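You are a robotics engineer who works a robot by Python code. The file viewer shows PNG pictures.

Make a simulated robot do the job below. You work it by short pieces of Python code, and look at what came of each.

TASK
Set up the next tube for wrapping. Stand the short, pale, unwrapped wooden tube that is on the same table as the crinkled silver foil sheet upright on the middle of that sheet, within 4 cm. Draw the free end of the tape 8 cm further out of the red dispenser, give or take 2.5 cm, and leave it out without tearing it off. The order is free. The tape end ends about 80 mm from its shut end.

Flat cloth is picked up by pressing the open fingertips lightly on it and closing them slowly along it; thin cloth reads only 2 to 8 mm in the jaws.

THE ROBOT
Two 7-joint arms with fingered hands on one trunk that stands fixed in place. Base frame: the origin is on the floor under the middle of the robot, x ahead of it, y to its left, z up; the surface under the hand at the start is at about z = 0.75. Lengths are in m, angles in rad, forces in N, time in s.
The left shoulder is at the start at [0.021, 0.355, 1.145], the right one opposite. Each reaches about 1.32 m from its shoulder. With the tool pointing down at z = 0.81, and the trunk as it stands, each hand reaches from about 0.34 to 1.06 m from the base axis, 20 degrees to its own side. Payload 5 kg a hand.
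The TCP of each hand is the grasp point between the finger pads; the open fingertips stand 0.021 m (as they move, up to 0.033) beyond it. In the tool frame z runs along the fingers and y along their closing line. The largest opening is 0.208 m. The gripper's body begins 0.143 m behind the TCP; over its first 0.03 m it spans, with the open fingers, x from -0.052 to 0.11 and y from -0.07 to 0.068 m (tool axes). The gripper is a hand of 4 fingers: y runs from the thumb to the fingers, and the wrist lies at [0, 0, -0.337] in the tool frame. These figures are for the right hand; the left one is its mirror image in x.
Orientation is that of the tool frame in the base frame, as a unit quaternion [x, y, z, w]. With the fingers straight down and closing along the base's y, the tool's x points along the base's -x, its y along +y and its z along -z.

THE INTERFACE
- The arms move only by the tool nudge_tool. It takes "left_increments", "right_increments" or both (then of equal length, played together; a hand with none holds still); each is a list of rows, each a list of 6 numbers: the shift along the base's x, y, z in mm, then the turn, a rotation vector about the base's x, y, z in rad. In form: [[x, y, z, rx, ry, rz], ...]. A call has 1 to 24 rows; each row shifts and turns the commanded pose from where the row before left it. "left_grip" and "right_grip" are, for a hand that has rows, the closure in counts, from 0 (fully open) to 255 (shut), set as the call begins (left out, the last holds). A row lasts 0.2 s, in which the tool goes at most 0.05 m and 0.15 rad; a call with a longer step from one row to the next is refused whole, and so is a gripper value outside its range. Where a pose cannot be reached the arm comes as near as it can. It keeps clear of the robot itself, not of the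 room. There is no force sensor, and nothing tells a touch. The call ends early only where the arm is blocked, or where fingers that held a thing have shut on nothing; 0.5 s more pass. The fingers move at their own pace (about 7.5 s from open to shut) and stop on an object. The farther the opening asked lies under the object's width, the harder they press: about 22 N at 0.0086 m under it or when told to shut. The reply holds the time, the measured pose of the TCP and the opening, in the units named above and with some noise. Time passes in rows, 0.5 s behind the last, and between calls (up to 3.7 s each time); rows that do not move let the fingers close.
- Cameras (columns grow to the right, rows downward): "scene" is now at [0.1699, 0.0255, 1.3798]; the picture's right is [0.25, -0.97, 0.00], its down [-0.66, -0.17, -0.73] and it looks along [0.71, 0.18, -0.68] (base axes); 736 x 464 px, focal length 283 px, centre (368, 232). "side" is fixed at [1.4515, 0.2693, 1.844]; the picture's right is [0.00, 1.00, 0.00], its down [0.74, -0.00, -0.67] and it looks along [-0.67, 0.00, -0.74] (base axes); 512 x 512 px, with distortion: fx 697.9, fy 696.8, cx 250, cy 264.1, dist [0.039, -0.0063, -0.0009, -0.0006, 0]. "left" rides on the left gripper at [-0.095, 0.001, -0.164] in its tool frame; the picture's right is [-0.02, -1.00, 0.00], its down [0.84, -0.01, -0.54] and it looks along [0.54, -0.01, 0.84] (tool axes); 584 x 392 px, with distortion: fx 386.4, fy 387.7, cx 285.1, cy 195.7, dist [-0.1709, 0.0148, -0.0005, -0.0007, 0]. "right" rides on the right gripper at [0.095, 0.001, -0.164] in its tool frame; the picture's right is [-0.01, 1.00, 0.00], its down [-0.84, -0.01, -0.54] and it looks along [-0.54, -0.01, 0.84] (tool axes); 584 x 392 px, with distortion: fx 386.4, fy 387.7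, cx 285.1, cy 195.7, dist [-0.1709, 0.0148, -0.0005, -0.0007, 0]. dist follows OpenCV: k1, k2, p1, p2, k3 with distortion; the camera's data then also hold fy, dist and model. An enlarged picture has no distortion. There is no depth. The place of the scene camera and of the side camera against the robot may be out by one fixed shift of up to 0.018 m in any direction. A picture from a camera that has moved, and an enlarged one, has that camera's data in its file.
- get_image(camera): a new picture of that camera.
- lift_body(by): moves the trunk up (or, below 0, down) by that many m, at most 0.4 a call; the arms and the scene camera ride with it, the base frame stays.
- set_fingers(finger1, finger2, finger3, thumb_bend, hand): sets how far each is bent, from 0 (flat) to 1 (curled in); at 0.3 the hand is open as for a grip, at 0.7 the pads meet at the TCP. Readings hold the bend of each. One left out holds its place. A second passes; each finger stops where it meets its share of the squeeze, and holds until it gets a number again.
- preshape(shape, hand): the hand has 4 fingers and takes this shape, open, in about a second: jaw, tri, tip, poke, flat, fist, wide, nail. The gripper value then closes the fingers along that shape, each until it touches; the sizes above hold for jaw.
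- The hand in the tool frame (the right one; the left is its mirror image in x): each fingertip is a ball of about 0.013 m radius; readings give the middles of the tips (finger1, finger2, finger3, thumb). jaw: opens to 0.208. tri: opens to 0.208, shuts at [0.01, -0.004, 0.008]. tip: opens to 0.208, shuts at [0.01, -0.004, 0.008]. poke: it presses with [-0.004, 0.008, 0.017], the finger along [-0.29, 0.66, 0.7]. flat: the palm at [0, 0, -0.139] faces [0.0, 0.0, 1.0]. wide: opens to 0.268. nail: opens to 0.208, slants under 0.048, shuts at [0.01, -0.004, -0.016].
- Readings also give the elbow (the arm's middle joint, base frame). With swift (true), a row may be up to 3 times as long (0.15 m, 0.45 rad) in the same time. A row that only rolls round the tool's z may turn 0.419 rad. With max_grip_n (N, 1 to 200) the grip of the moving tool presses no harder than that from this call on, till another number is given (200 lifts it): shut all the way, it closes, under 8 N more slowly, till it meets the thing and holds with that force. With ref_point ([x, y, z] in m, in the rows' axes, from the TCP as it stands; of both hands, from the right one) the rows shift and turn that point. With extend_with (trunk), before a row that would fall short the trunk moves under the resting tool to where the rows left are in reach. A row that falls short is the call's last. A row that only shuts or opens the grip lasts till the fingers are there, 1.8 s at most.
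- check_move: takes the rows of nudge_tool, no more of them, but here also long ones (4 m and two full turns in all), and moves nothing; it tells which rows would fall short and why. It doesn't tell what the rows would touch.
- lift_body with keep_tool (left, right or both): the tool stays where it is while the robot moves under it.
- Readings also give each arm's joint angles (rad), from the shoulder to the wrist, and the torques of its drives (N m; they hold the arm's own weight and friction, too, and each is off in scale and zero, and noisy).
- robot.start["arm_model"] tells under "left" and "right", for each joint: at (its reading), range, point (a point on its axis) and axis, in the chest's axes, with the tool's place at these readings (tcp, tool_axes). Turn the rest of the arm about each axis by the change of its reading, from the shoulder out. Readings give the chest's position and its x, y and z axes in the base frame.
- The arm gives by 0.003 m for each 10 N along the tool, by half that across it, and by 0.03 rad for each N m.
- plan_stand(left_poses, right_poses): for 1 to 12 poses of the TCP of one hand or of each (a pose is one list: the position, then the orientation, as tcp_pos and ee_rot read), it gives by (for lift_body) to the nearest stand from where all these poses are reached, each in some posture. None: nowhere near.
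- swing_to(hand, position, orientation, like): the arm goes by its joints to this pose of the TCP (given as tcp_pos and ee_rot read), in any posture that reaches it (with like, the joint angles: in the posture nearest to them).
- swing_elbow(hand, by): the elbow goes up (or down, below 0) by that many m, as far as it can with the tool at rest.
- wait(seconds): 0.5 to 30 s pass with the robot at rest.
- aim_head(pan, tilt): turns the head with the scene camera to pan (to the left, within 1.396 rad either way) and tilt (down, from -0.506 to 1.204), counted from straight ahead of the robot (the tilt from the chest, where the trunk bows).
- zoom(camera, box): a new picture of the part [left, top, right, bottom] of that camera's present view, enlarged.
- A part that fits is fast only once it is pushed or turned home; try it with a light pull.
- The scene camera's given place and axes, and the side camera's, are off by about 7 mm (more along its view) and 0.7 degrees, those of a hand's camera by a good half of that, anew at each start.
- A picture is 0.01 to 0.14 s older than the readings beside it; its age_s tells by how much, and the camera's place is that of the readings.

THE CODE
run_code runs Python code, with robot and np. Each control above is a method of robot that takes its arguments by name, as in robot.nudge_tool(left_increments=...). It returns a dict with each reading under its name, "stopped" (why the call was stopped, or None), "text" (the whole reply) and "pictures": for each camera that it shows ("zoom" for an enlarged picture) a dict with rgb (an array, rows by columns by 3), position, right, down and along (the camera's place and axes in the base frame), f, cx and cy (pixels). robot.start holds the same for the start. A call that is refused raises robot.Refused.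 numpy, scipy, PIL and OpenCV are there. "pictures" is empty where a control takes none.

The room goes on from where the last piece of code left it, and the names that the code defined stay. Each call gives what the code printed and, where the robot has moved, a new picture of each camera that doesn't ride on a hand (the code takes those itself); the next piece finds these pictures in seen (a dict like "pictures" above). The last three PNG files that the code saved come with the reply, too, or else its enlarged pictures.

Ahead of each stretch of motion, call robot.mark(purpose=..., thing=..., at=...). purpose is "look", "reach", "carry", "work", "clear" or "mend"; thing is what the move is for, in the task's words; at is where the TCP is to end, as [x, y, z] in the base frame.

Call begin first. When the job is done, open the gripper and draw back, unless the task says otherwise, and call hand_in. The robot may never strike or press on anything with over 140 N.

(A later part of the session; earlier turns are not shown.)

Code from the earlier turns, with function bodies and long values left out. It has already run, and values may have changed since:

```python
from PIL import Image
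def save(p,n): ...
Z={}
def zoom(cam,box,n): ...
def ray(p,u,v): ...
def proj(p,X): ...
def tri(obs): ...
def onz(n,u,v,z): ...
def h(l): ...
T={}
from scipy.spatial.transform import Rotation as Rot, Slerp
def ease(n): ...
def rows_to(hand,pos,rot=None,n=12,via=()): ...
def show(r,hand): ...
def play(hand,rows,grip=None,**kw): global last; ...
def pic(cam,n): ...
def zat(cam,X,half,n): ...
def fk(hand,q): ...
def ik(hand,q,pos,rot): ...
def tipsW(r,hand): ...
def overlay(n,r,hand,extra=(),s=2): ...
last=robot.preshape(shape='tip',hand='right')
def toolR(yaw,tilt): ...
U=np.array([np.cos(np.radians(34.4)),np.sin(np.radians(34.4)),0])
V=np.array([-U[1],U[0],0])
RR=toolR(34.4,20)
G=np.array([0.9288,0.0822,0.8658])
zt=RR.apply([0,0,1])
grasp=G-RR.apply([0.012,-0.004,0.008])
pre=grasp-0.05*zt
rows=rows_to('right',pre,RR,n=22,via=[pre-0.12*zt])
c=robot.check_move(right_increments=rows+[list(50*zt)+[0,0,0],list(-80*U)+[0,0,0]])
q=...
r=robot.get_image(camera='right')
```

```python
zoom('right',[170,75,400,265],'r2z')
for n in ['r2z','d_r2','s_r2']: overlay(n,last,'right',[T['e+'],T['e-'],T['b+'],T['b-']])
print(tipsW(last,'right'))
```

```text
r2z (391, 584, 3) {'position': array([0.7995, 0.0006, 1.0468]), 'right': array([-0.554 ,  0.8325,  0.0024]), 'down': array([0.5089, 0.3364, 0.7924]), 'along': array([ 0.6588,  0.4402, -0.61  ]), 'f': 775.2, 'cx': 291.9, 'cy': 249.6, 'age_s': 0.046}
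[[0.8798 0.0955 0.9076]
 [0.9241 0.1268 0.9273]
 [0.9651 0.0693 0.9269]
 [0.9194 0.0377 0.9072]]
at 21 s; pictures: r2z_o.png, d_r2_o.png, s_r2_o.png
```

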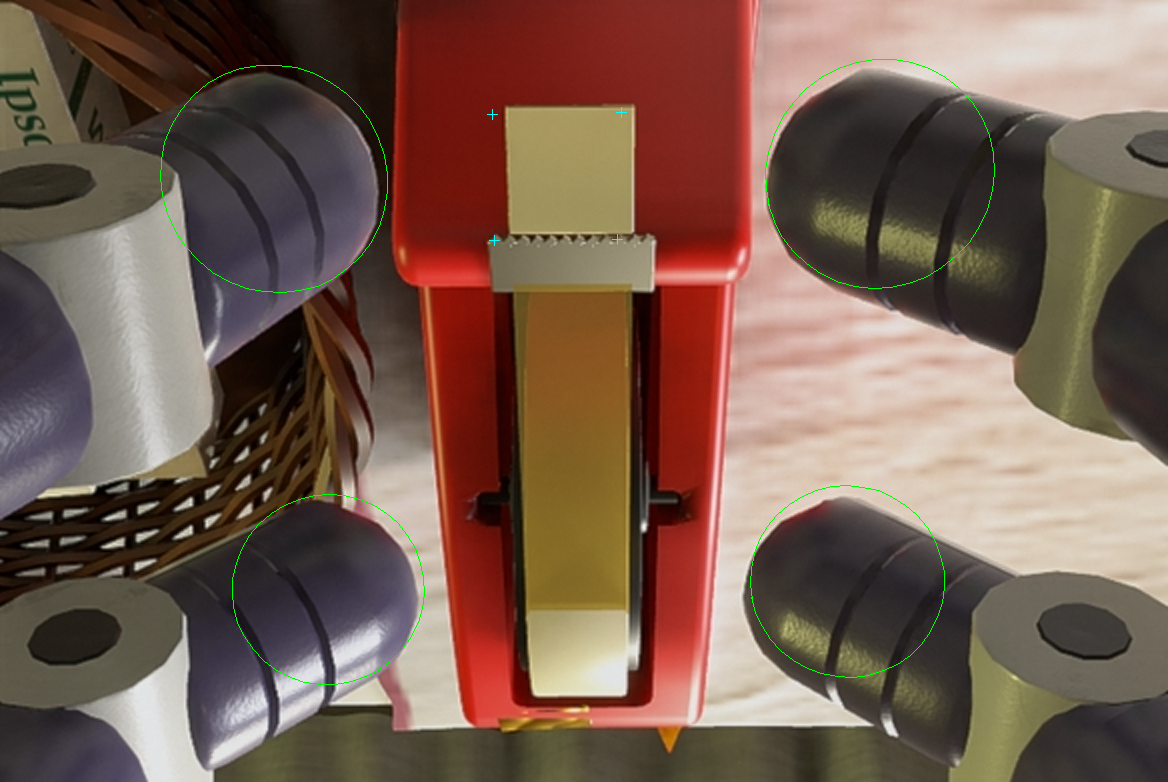

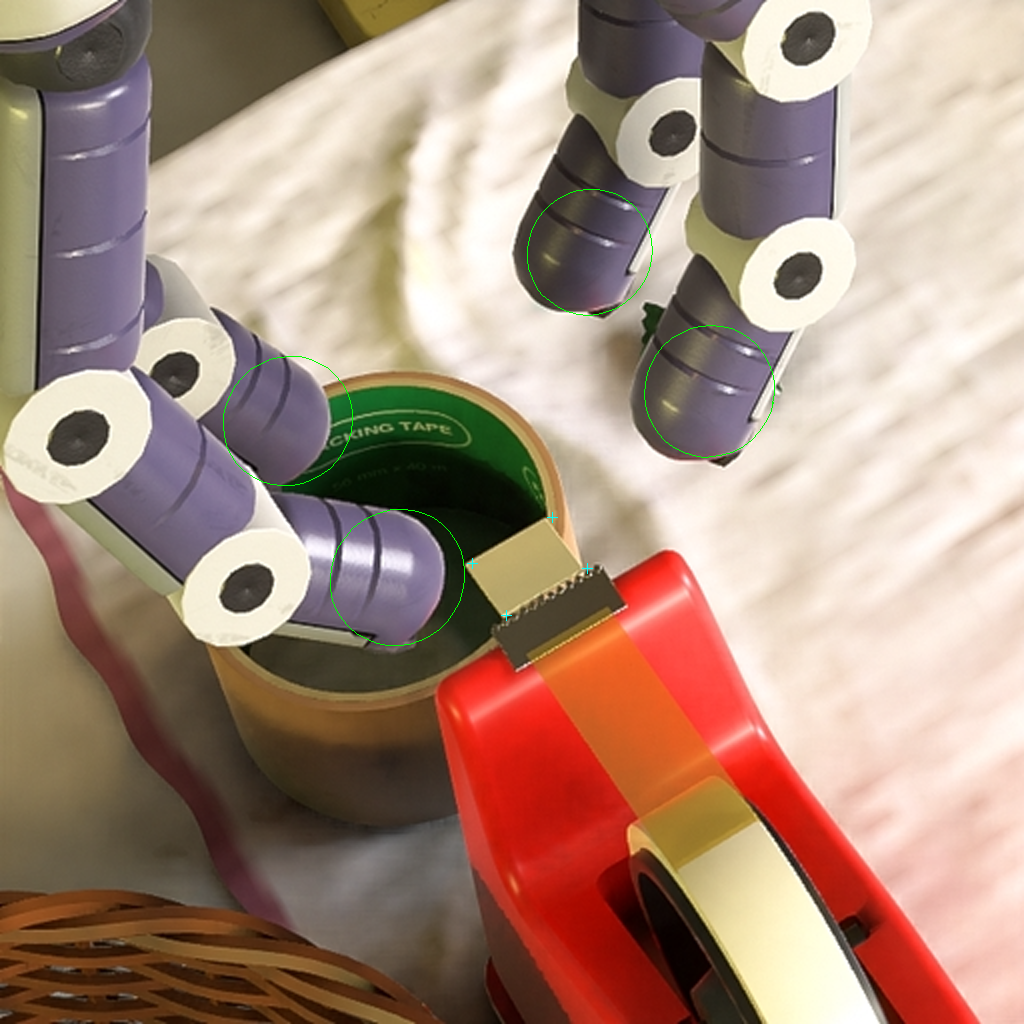

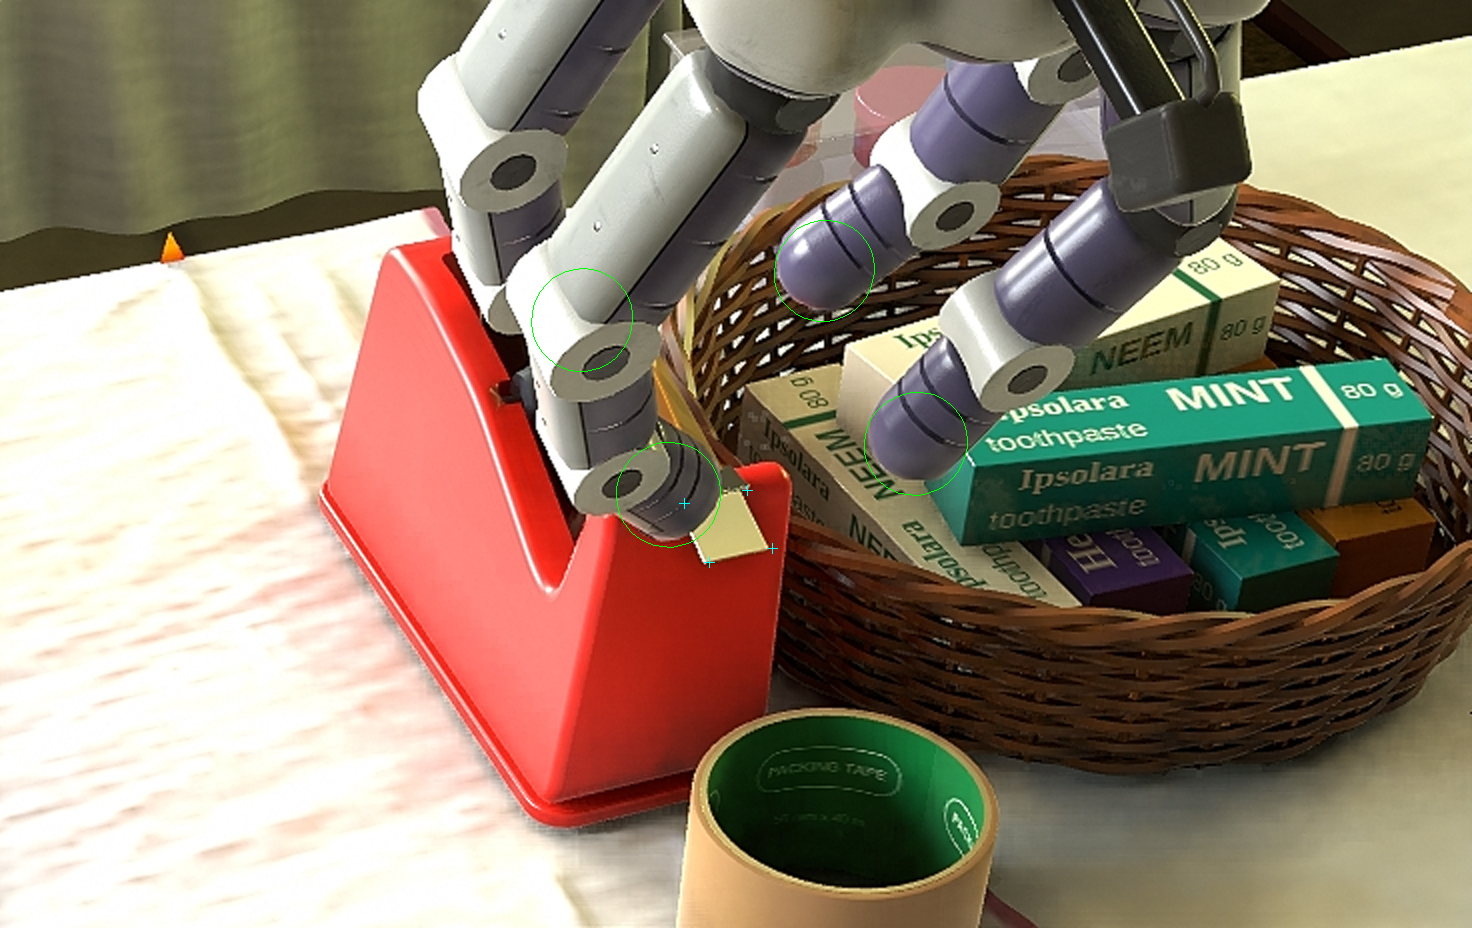

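```python
off={'r2z':(-5,1),'d_r2':(-17,3),'s_r2':(1,-9)}
def hc(l): return [(n,(u-off[n][0])/2,(v-off[n][1])/2) for n,u,v in l]
pts={'e+':[('r2z',635,105),('d_r2',547,517),('s_r2',704,562)],'e-':[('r2z',505,107),('d_r2',466,564),('s_r2',768,548)],
'b+':[('r2z',634,232),('d_r2',584,569)],'b-':[('r2z',509,233),('d_r2',503,616)]}
T2={}
for k,o in pts.items():
    T2[k],e=tri(hc(o));print(k,T2[k],e,tri(hc(o[:2]))[0],T2[k]-T[k])
Eend=(T2['e+']+T2['e-'])/2;Ebase=(T2['b+']+T2['b-'])/2;print(Eend,Ebase)
for k in ['sh+','disp_base+','cut_fr+','cut_back+']:
    d=T[k]-(T['b+']+T['b-'])/2;print(k,d@U,d@V,d[2])
```

```text
e+ [0.9157 0.0881 0.8615] [0.0002 0.0002 0.0004] [0.9157 0.0884 0.8615] [-0.0018  0.0019 -0.0017]
e- [0.9266 0.0724 0.8614] [0.0003 0.0001 0.0004] [0.9266 0.0726 0.8614] [-0.0016  0.0016 -0.0018]
b+ [0.9313 0.0988 0.8682] [0.0002 0.0002] [0.9313 0.0988 0.8682] [-0.0018  0.0027 -0.002 ]
b- [0.9421 0.083  0.8682] [0.0001 0.0001] [0.9421 0.083  0.8682] [-0.0016  0.0024 -0.0019]
[0.9211 0.0802 0.8615] [0.9367 0.0909 0.8682]
sh+ 0.009169084424051352 0.027229784958362625 -0.002450297258424272
disp_base+ 0.01454291550651227 0.035914258844262616 -0.10760693933432852
cut_fr+ 0.0017022834996466426 0.013458110179321256 -0.00023492037083028272
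cut_back+ 0.012692286451990725 0.013335152407051042 -0.00033397015891267756
at 21 s; pictures: none, as the robot has not moved
```

```python
RR=toolR(34.4,12);G=Ebase+0.60*(Eend-Ebase);PF=np.array([-0.0295,0.0002,0.0086])
grasp=G-RR.apply(PF);print(G,grasp)
robot.mark(purpose='reach',thing='free end of the tape',at=grasp.round(4).tolist())
play('right',rows_to('right',grasp,RR,n=8,via=[grasp+[0,0,0.04]-0.003*U]),grip=213)
pic('right','r3');zat('right',G,75,'r3z');zat('side',G,50,'d_r3');zat('scene',G,50,'s_r3')
print(tipsW(last,'right'),tipsW(last,'right')[1:3].mean(0)-G)
```

```text
[0.9274 0.0845 0.8641] [0.9022 0.067  0.8664]
t 23.5 stopped None
  tcp_pos [0.9038, 0.066, 0.866]
  ee_rot [-0.295, 0.95, 0.03, 0.101]
  width 0.034
  shape tip
  bend [0.64, 0.63, 0.63, 0.63]
  fingertips [[0.0294, 0.029, 0.0077], [-0.0285, 0.0304, 0.0077], [-0.0287, -0.0303, 0.0087], [0.0288, -0.0301, 0.0073]]
  joint angles [1.674, 0.014, -1.648, 0.935, -1.515, 1.367, 1.892]
  joint torques [74.33, 0.85, 20.71, -5.49, -0.86, -0.51, -0.24]
  elbow [0.5302, -0.3218, 1.1913]
  chest [0.0005, -0.0005, 1.1444]
  cmd [0.9022 0.067  0.8664]
[[0.865  0.0745 0.8522]
 [0.9109 0.1077 0.8644]
 [0.9456 0.0579 0.8636]
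 [0.8989 0.0261 0.8529]] [ 0.0009 -0.0017 -0.0002]
at 23 s; pictures: scene, side, r3z.png, d_r3.png, s_r3.png
```

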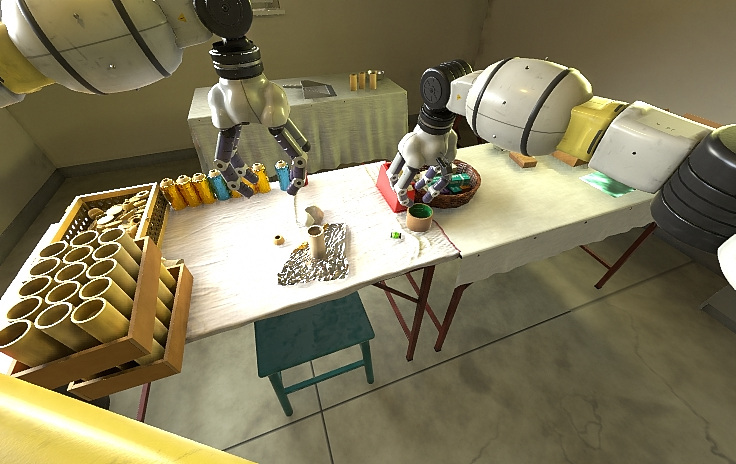

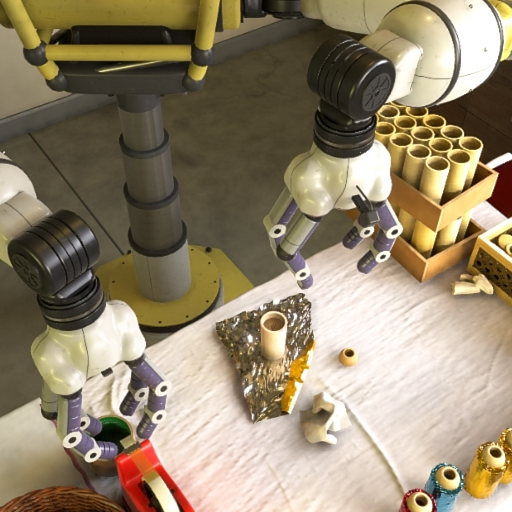

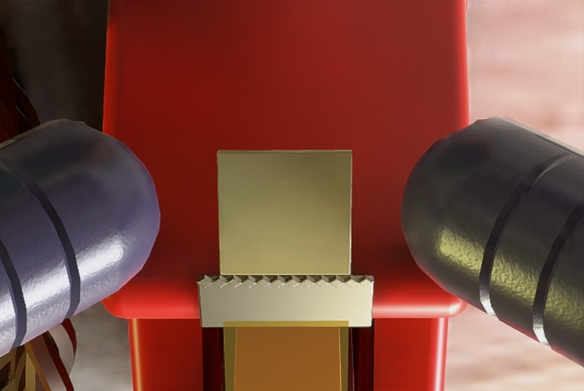

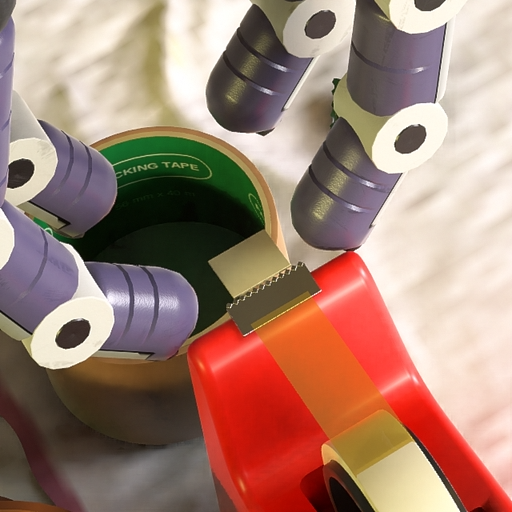

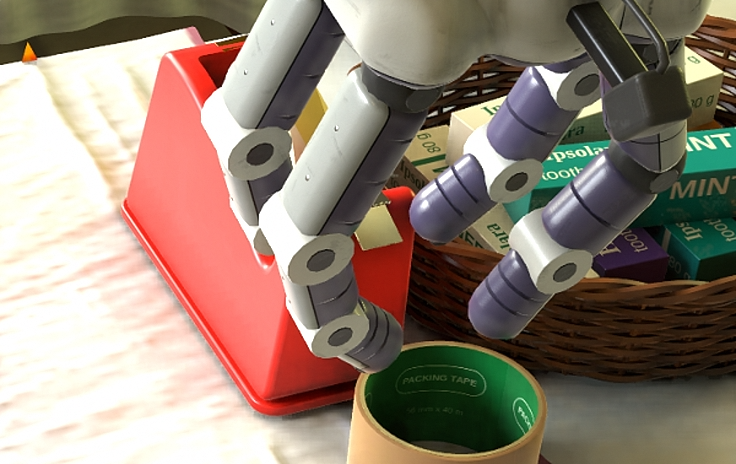

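```python
robot.mark(purpose='reach',thing='free end of the tape',at=grasp.round(4).tolist())
play('right',[[0]*6]*3,grip=255,max_grip_n=8)
```

```text
t 25.4 stopped None
  tcp_pos [0.9036, 0.0661, 0.8662]
  ee_rot [-0.295, 0.95, 0.03, 0.101]
  width 0.0054
  shape tip
  bend [0.71, 0.67, 0.67, 0.7]
  fingertips [[0.0299, 0.0106, 0.008], [-0.029, 0.0211, 0.0079], [-0.0289, -0.0195, 0.0078], [0.0292, -0.0116, 0.0077]]
  joint angles [1.674, 0.014, -1.648, 0.935, -1.515, 1.367, 1.892]
  joint torques [74.97, 0.01, 19.46, -5.36, -1.3, -0.81, 0.03]
  elbow [0.5302, -0.3218, 1.1913]
  chest [0.0003, -0.0007, 1.1444]
  cmd [0.9022 0.067  0.8664]
at 25 s; pictures: scene, side
```

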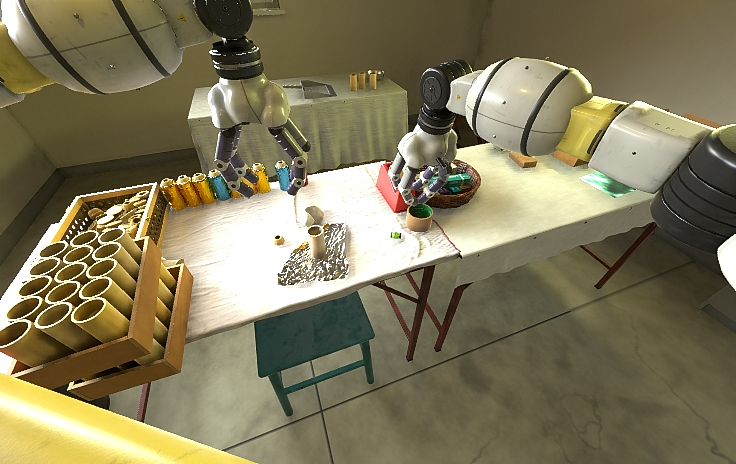

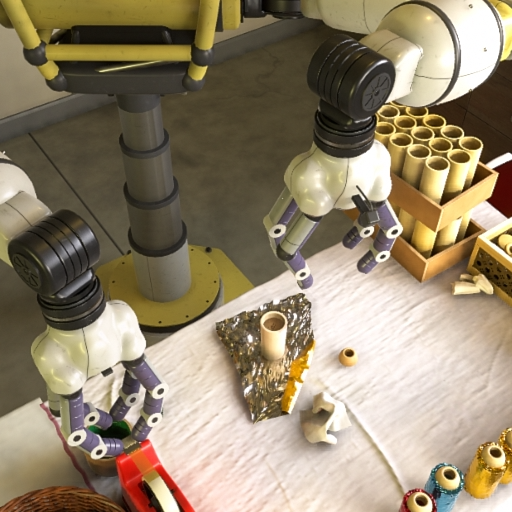

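```python
pic('right','r4');zat('right',G,75,'r4z');zat('side',G,50,'d_r4')
```

```text
at 25 s; pictures: r4.png, r4z.png, d_r4.png
```

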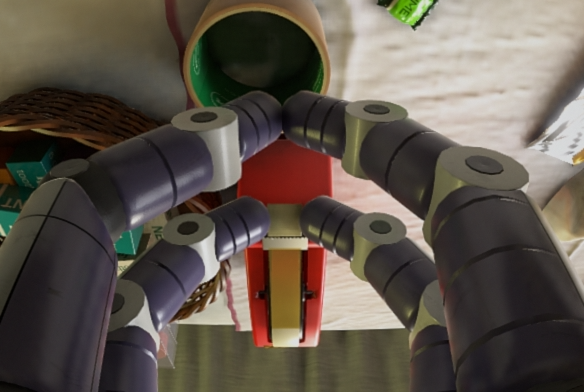

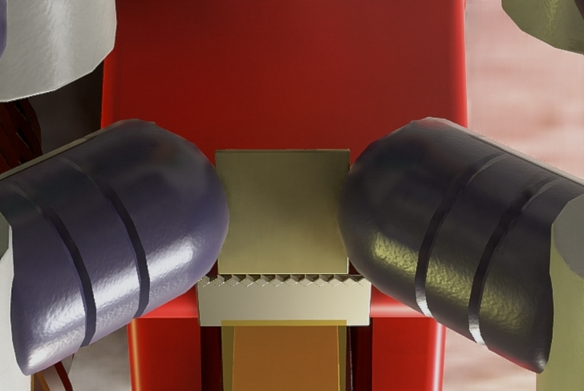

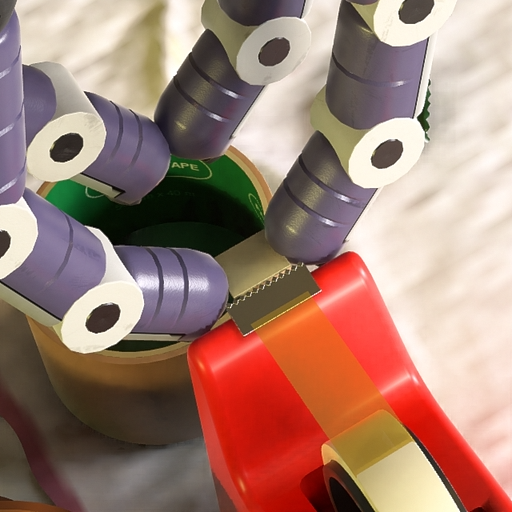

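```python
robot.mark(purpose='work',thing='free end of the tape',at=(grasp-0.08*U).round(4).tolist())
play('right',rows_to('right',grasp-0.012*U,n=4))
pic('right','r5');zat('right',G,75,'r5z');zat('side',G,50,'d_r5');zat('scene',G,50,'s_r5')
```

```text
t 26.8 stopped None
  tcp_pos [0.8928, 0.0594, 0.8643]
  ee_rot [-0.295, 0.95, 0.031, 0.1]
  width 0.0056
  shape tip
  bend [0.71, 0.68, 0.68, 0.7]
  fingertips [[0.0299, 0.0106, 0.008], [-0.0287, 0.0201, 0.0083], [-0.0284, -0.0186, 0.0088], [0.0292, -0.0116, 0.0077]]
  joint angles [1.676, 0.04, -1.649, 0.986, -1.517, 1.368, 1.918]
  joint torques [72.01, 0.1, 19.98, -5.61, -0.84, -0.6, -0.13]
  elbow [0.5284, -0.3373, 1.1946]
  chest [0.0003, -0.0007, 1.1444]
  cmd [0.8923 0.0603 0.8664]
at 27 s; pictures: scene, side, r5z.png, d_r5.png, s_r5.png
```

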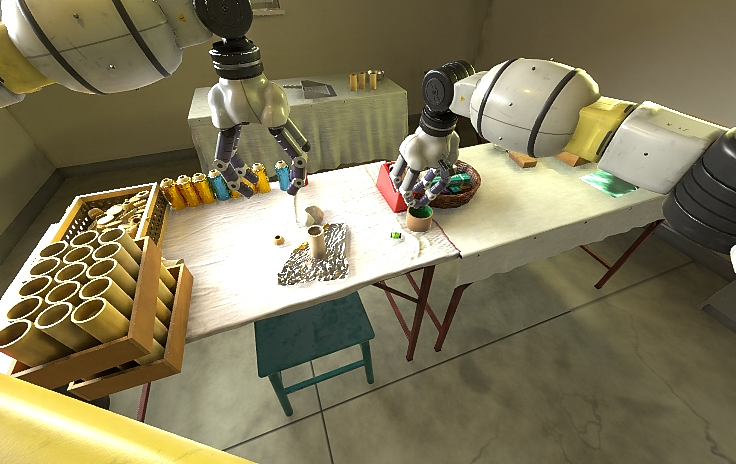

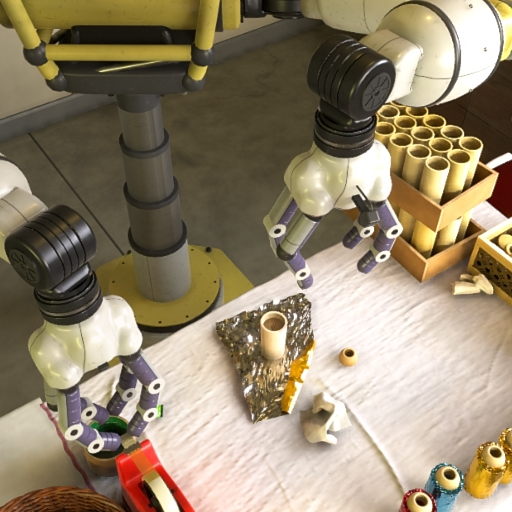

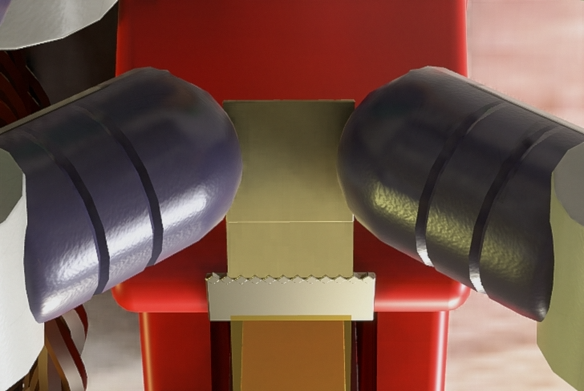

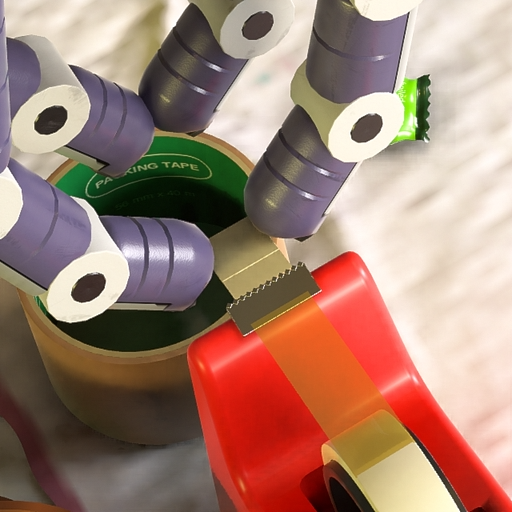

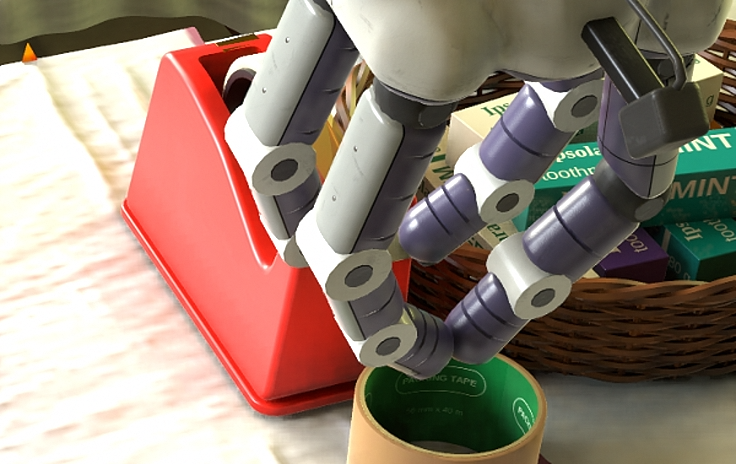

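```python
zat('right',G,50,'r5y');zat('side',G,30,'d_r5y')
for n in ['r5y','d_r5y']:
    im=Image.open(n+'.png');im.resize((im.width*2,im.height*2),Image.LANCZOS).save(n+'.png')
```

```text
at 27 s; pictures: r5y.png, d_r5y.png
```

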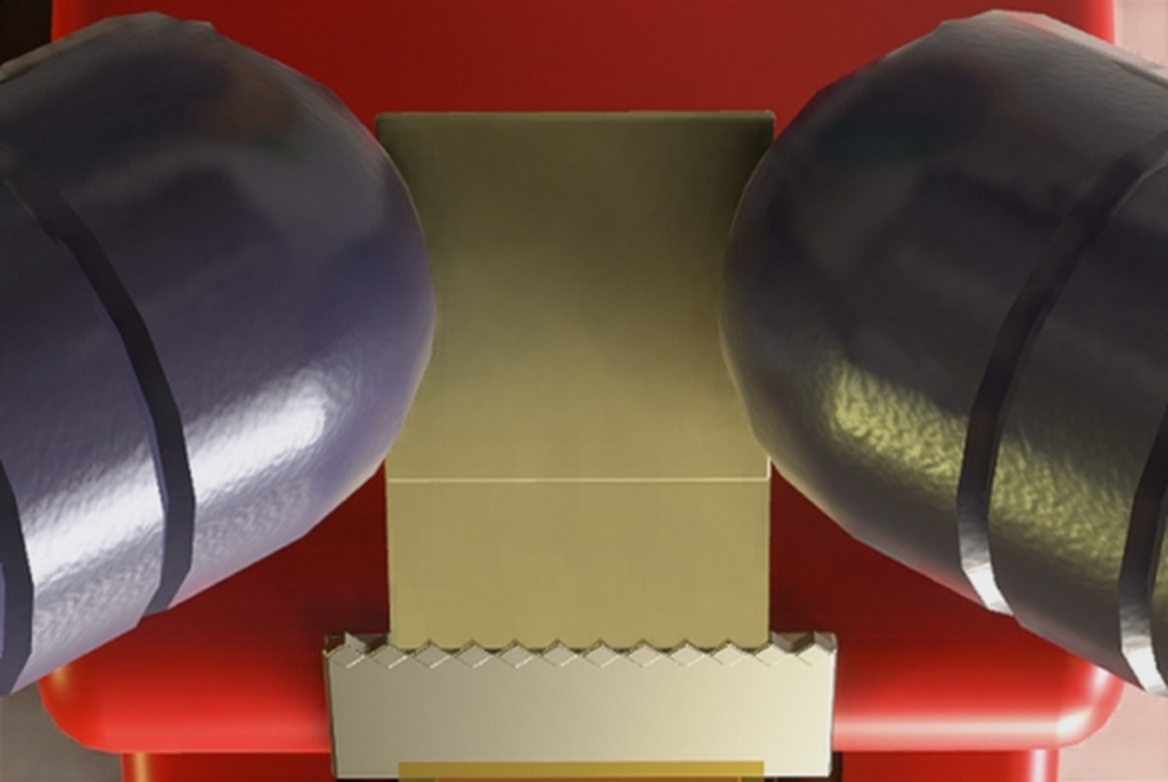

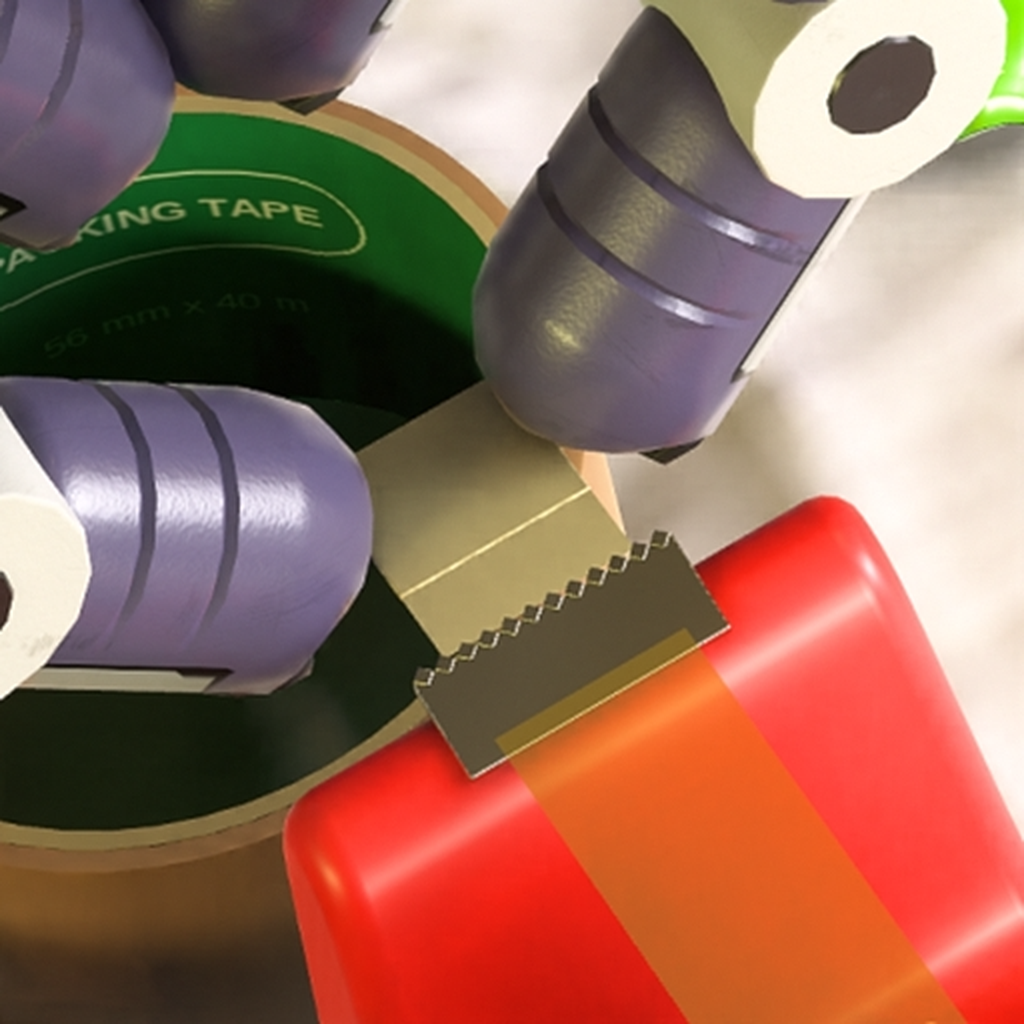

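```python
pts={'b+':[('r5y',769,479),('d_r5y',590,488)],'b-':[('r5y',388,481),('d_r5y',402,597)],'cut_back+':[('r5y',833,777),('d_r5y',730,626)],'cut_back-':[('r5y',336,778),('d_r5y',473,778)]}
T5={k:tri(h(o))[0] for k,o in pts.items()}
p0={'b+':[('d_run',314,170),('r_run',584,249)],'b-':[('d_run',181,248),('r_run',424,285)],'cut_back+':[('d_run',387,231),('r_run',642,321)],'cut_back-':[('d_run',203,338),('r_run',425,369)]}
T0={k:tri(h(o))[0] for k,o in p0.items()}
def rel(T): d=(T['b+']+T['b-']-T['cut_back+']-T['cut_back-'])/2;return np.array([d@U,d@V,d[2]])
d=rel(T5)-rel(T0);print(rel(T0),rel(T5),d,np.degrees(np.arctan2(-d[2],-d[0])));print(T5)
```

```text
[-0.0123  0.      0.0001] [-0.0207 -0.     -0.0029] [-0.0083 -0.0001 -0.003 ] 19.875201457333702
{'b+': array([0.9254, 0.092 , 0.867 ]), 'b-': array([0.9361, 0.0765, 0.8668]), 'cut_back+': array([0.9405, 0.1066, 0.8699]), 'cut_back-': array([0.9551, 0.0854, 0.8696])}
at 27 s; pictures: none, as the robot has not moved
```

```python
D=-np.cos(np.radians(20))*U+np.array([0,0,-np.sin(np.radians(20))]);N=-np.sin(np.radians(20))*U+np.array([0,0,np.cos(np.radians(20))])
robot.mark(purpose='work',thing='free end of the tape',at=(grasp+0.082*D).round(4).tolist())
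play('right',rows_to('right',grasp+0.030*D+0.0005*N,n=6,via=[grasp+0.014*D]),max_grip_n=12)
G6=G+0.025*D
zat('right',G6,75,'r6z');zat('side',G6,45,'d_r6');zat('scene',G6,50,'s_r6')
```

```text
t 28.7 stopped None
  tcp_pos [0.8796, 0.0506, 0.858]
  ee_rot [-0.296, 0.949, 0.031, 0.102]
  width 0.0059
  shape tip
  bend [0.71, 0.67, 0.68, 0.7]
  fingertips [[0.0299, 0.0106, 0.008], [-0.0287, 0.0201, 0.0083], [-0.0284, -0.0186, 0.0088], [0.0292, -0.0116, 0.0077]]
  joint angles [1.674, 0.084, -1.656, 1.072, -1.529, 1.353, 1.96]
  joint torques [70.7, 0.72, 21.83, -5.33, -0.84, -0.15, -0.2]
  elbow [0.5306, -0.3623, 1.1903]
  chest [0.0001, -0.0006, 1.1444]
  cmd [0.8788 0.051  0.8566]
at 29 s; pictures: scene, side, r6z.png, d_r6.png, s_r6.png
```

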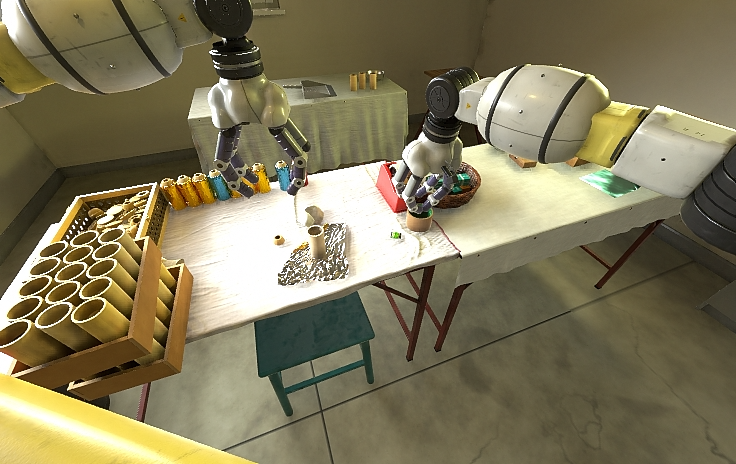

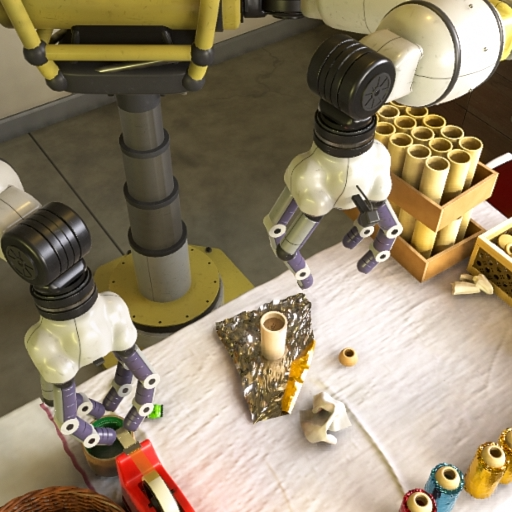

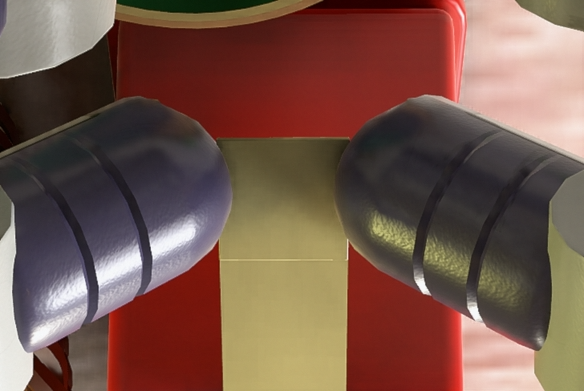

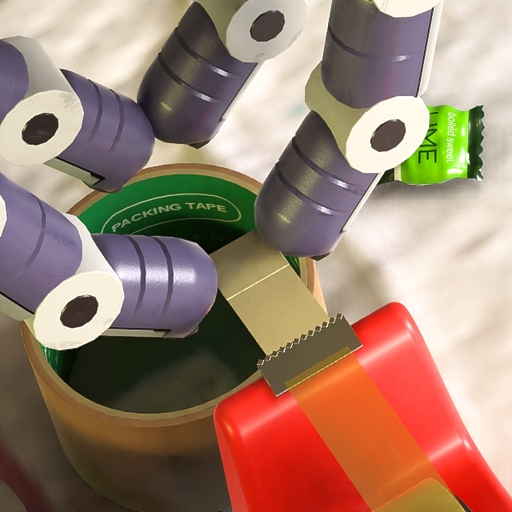

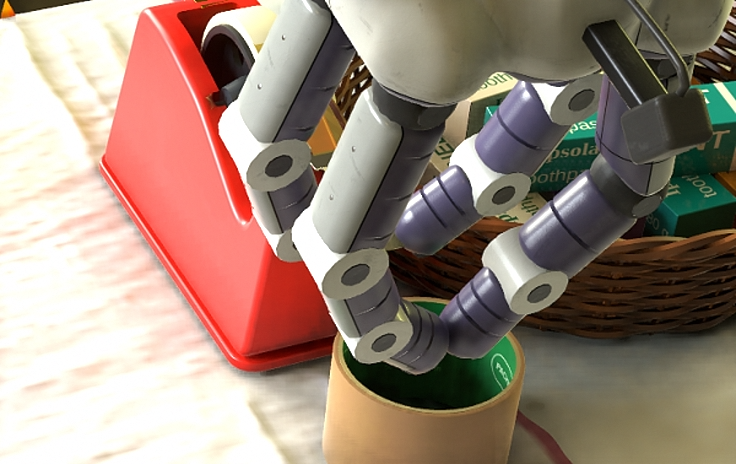

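```python
def travel(n,obs):
    out=[]
    for k,uv in obs.items():
        ts=np.linspace(-0.01,0.13,1401);base=onz('d_run',*{'b+':(157,85),'b-':(90.5,124),'e+':(125.5,42),'e-':(59,80)}[k],T[k][2])
        e=[np.linalg.norm(proj(Z[n],base+t*D)-uv) for t in ts];out.append((k,round(ts[np.argmin(e)]*1000,1),round(min(e),1)))
    return out
print(travel('d_r6',{'b+':(288,263),'b-':(226,299)}))
def tipsrel(rn,dn,tl,tr,dl,dr_,bl,br,dbl,dbr):
    a=(tri([(rn,*tl),(dn,*dl)])[0]+tri([(rn,*tr),(dn,*dr_)])[0])/2;b=(tri([(rn,*bl),(dn,*dbl)])[0]+tri([(rn,*br),(dn,*dbr)])[0])/2
    print('along',(a-b)@D,'normal',(a-b)@N,'lat',(a-b)@V)
tipsrel('r4z','d_r4',(143,206),(425,205),(184,292),(310,219),(218,274),(348,274),(234,300),(291,266))
tipsrel('r5z','d_r5',(156,154),(424,154),(169,262),(290,192),(227,222),(353,221),(222,282),(279,248))
tipsrel('r6z','d_r6',(146,183),(421,182),(168,286),(304,208),(220,260),(347,260),(226,299),(288,263))
```

```text
[('b+', np.float64(27.6), np.float64(0.5)), ('b-', np.float64(27.6), np.float64(0.6))]
along 0.012142622061870447 normal 0.0016884622163157075 lat 0.0005745886302633237
along 0.013917512013451308 normal 0.004980431060138729 lat 0.00046927963543319046
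along 0.014054474812944395 normal 0.002233494719561281 lat 0.000326541076816898
at 29 s; pictures: none, as the robot has not moved
```

```python
robot.mark(purpose='work',thing='free end of the tape',at=(grasp+0.0825*D).round(4).tolist())
play('right',rows_to('right',grasp+0.0825*D-0.0005*N,n=11))
G7=G+0.07*D
pic('right','r7');zat('right',G7,90,'r7z');zat('side',G+0.05*D,60,'d_r7')
```

```text
t 31.4 stopped None
  tcp_pos [0.8388, 0.0229, 0.8374]
  ee_rot [-0.295, 0.95, 0.03, 0.1]
  width 0.0001
  shape tip
  bend [0.7, 0.7, 0.71, 0.7]
  fingertips [[0.0294, 0.0111, 0.009], [-0.0286, 0.0117, 0.0073], [-0.0296, -0.0118, 0.0079], [0.0294, -0.011, 0.0072]]
  joint angles [1.667, 0.185, -1.674, 1.272, -1.557, 1.332, 2.061]
  joint torques [71.42, -0.81, 24.61, -5.09, -1.1, -0.45, -0.07]
  elbow [0.5277, -0.4133, 1.1872]
  chest [0.0003, -0.0007, 1.1444]
  cmd [0.8384 0.0233 0.8377]
at 31 s; pictures: scene, side, r7.png, r7z.png, d_r7.png
```

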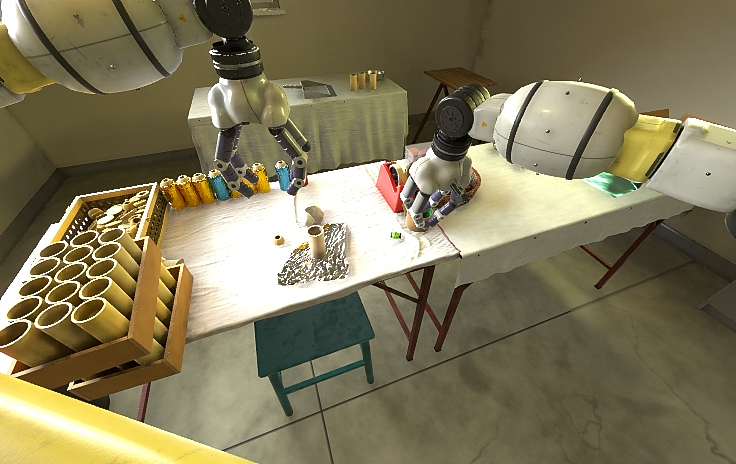

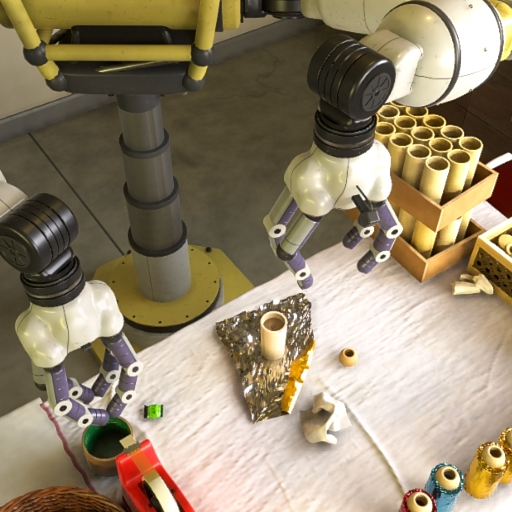

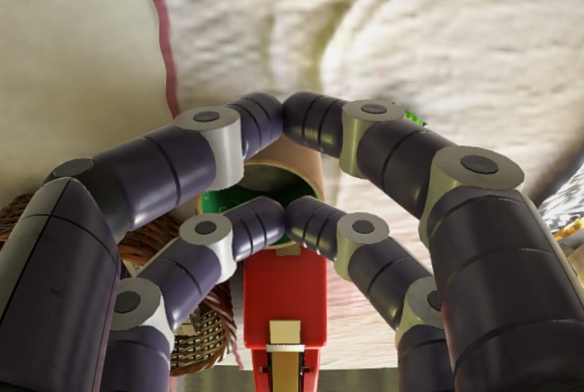

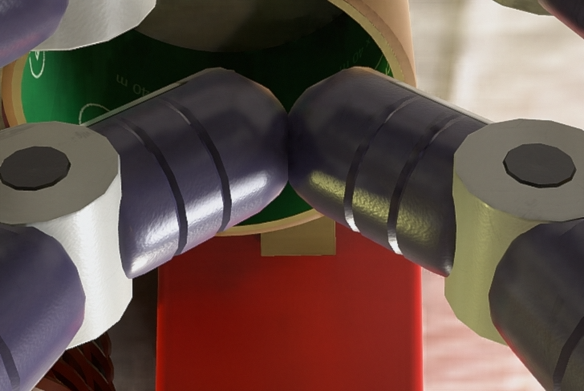

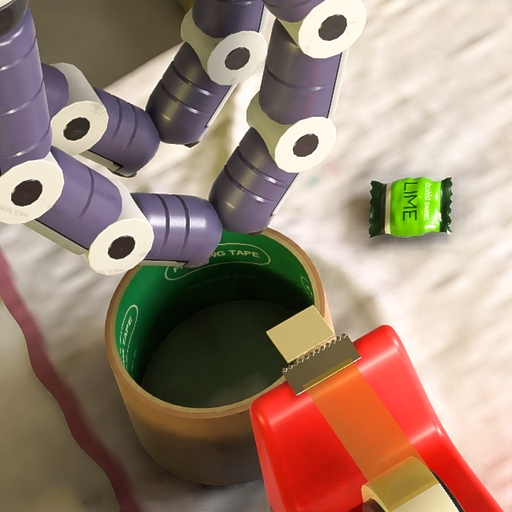

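```python
print(last['text'])
zoom('right',[215,215,365,365],'r8');zoom('scene',[375,175,450,240],'s8');zat('side',Ebase,32,'d8')
for n in ['r8','s8','d8']:
    im=Image.open(n+'.png');im.resize((im.width*2,im.height*2),Image.LANCZOS).save(n+'.png')
```

```text
t: 31.4
left_tcp_pos: [0.6717, 0.3998, 1.0005]
left_ee_rot: [-0.158, 0.987, 0.0, 0.001]
left_width: 0.0786
left_shape: jaw
left_bend: [0.55, 0.55, 0.55, 0.55]
left_fingertips: [[-0.0289, 0.0523, 0.008], [0.0288, 0.0511, 0.0076], [0.0291, -0.0519, 0.0082], [-0.0301, -0.0521, 0.0078]]
left_joint angles: [1.911, 0.904, -1.635, 1.766, -1.326, 1.726, -0.375]
left_joint torques: [56.16, -7.71, 28.83, -6.78, -0.09, 0.07, 0.34]
left_elbow: [0.347, 0.7338, 1.2543]
right_tcp_pos: [0.8388, 0.0229, 0.8374]
right_ee_rot: [-0.295, 0.95, 0.03, 0.1]
right_width: 0.0001
right_shape: tip
right_bend: [0.7, 0.7, 0.71, 0.7]
right_fingertips: [[0.0294, 0.0111, 0.009], [-0.0286, 0.0117, 0.0073], [-0.0296, -0.0118, 0.0079], [0.0294, -0.011, 0.0072]]
right_joint angles: [1.667, 0.185, -1.674, 1.272, -1.557, 1.332, 2.061]
right_joint torques: [71.42, -0.81, 24.61, -5.09, -1.1, -0.45, -0.07]
right_elbow: [0.5277, -0.4133, 1.1872]
right joints allow a turn about the tool's z of: [0.873, -5.061]
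trunk travel left (down, up): [-0.523, 0.098]
chest position: [0.0003, -0.0007, 1.1444]
chest axes: [[1.0, 0.0, -0.003], [0.0, 1.0, 0.0], [0.003, 0.0, 1.0]]
head pan, tilt: [0.253, 0.754]
r8 (391, 584, 3) {'position': array([ 0.7341, -0.0465,  0.9785]), 'right': array([-0.5546,  0.8321,  0.0009]), 'down': array([0.5938, 0.395 , 0.701 ]), 'along': array([ 0.5829,  0.3893, -0.7132]), 'f': 962.6, 'cx': 278.8, 'cy': -48.1, 'age_s': 0.047}
s8 (464, 736, 3) {'position': array([0.1699, 0.0255, 1.3794]), 'right': array([ 0.2503, -0.9682,  0.    ]), 'down': array([-0.6626, -0.1713, -0.7291]), 'along': array([ 0.7059,  0.1825, -0.6844]), 'f': 2022.9, 'cx': 50.3, 'cy': 406.9, 'age_s': 0.039}
at 31 s; pictures: r8.png, s8.png, d8.png
```

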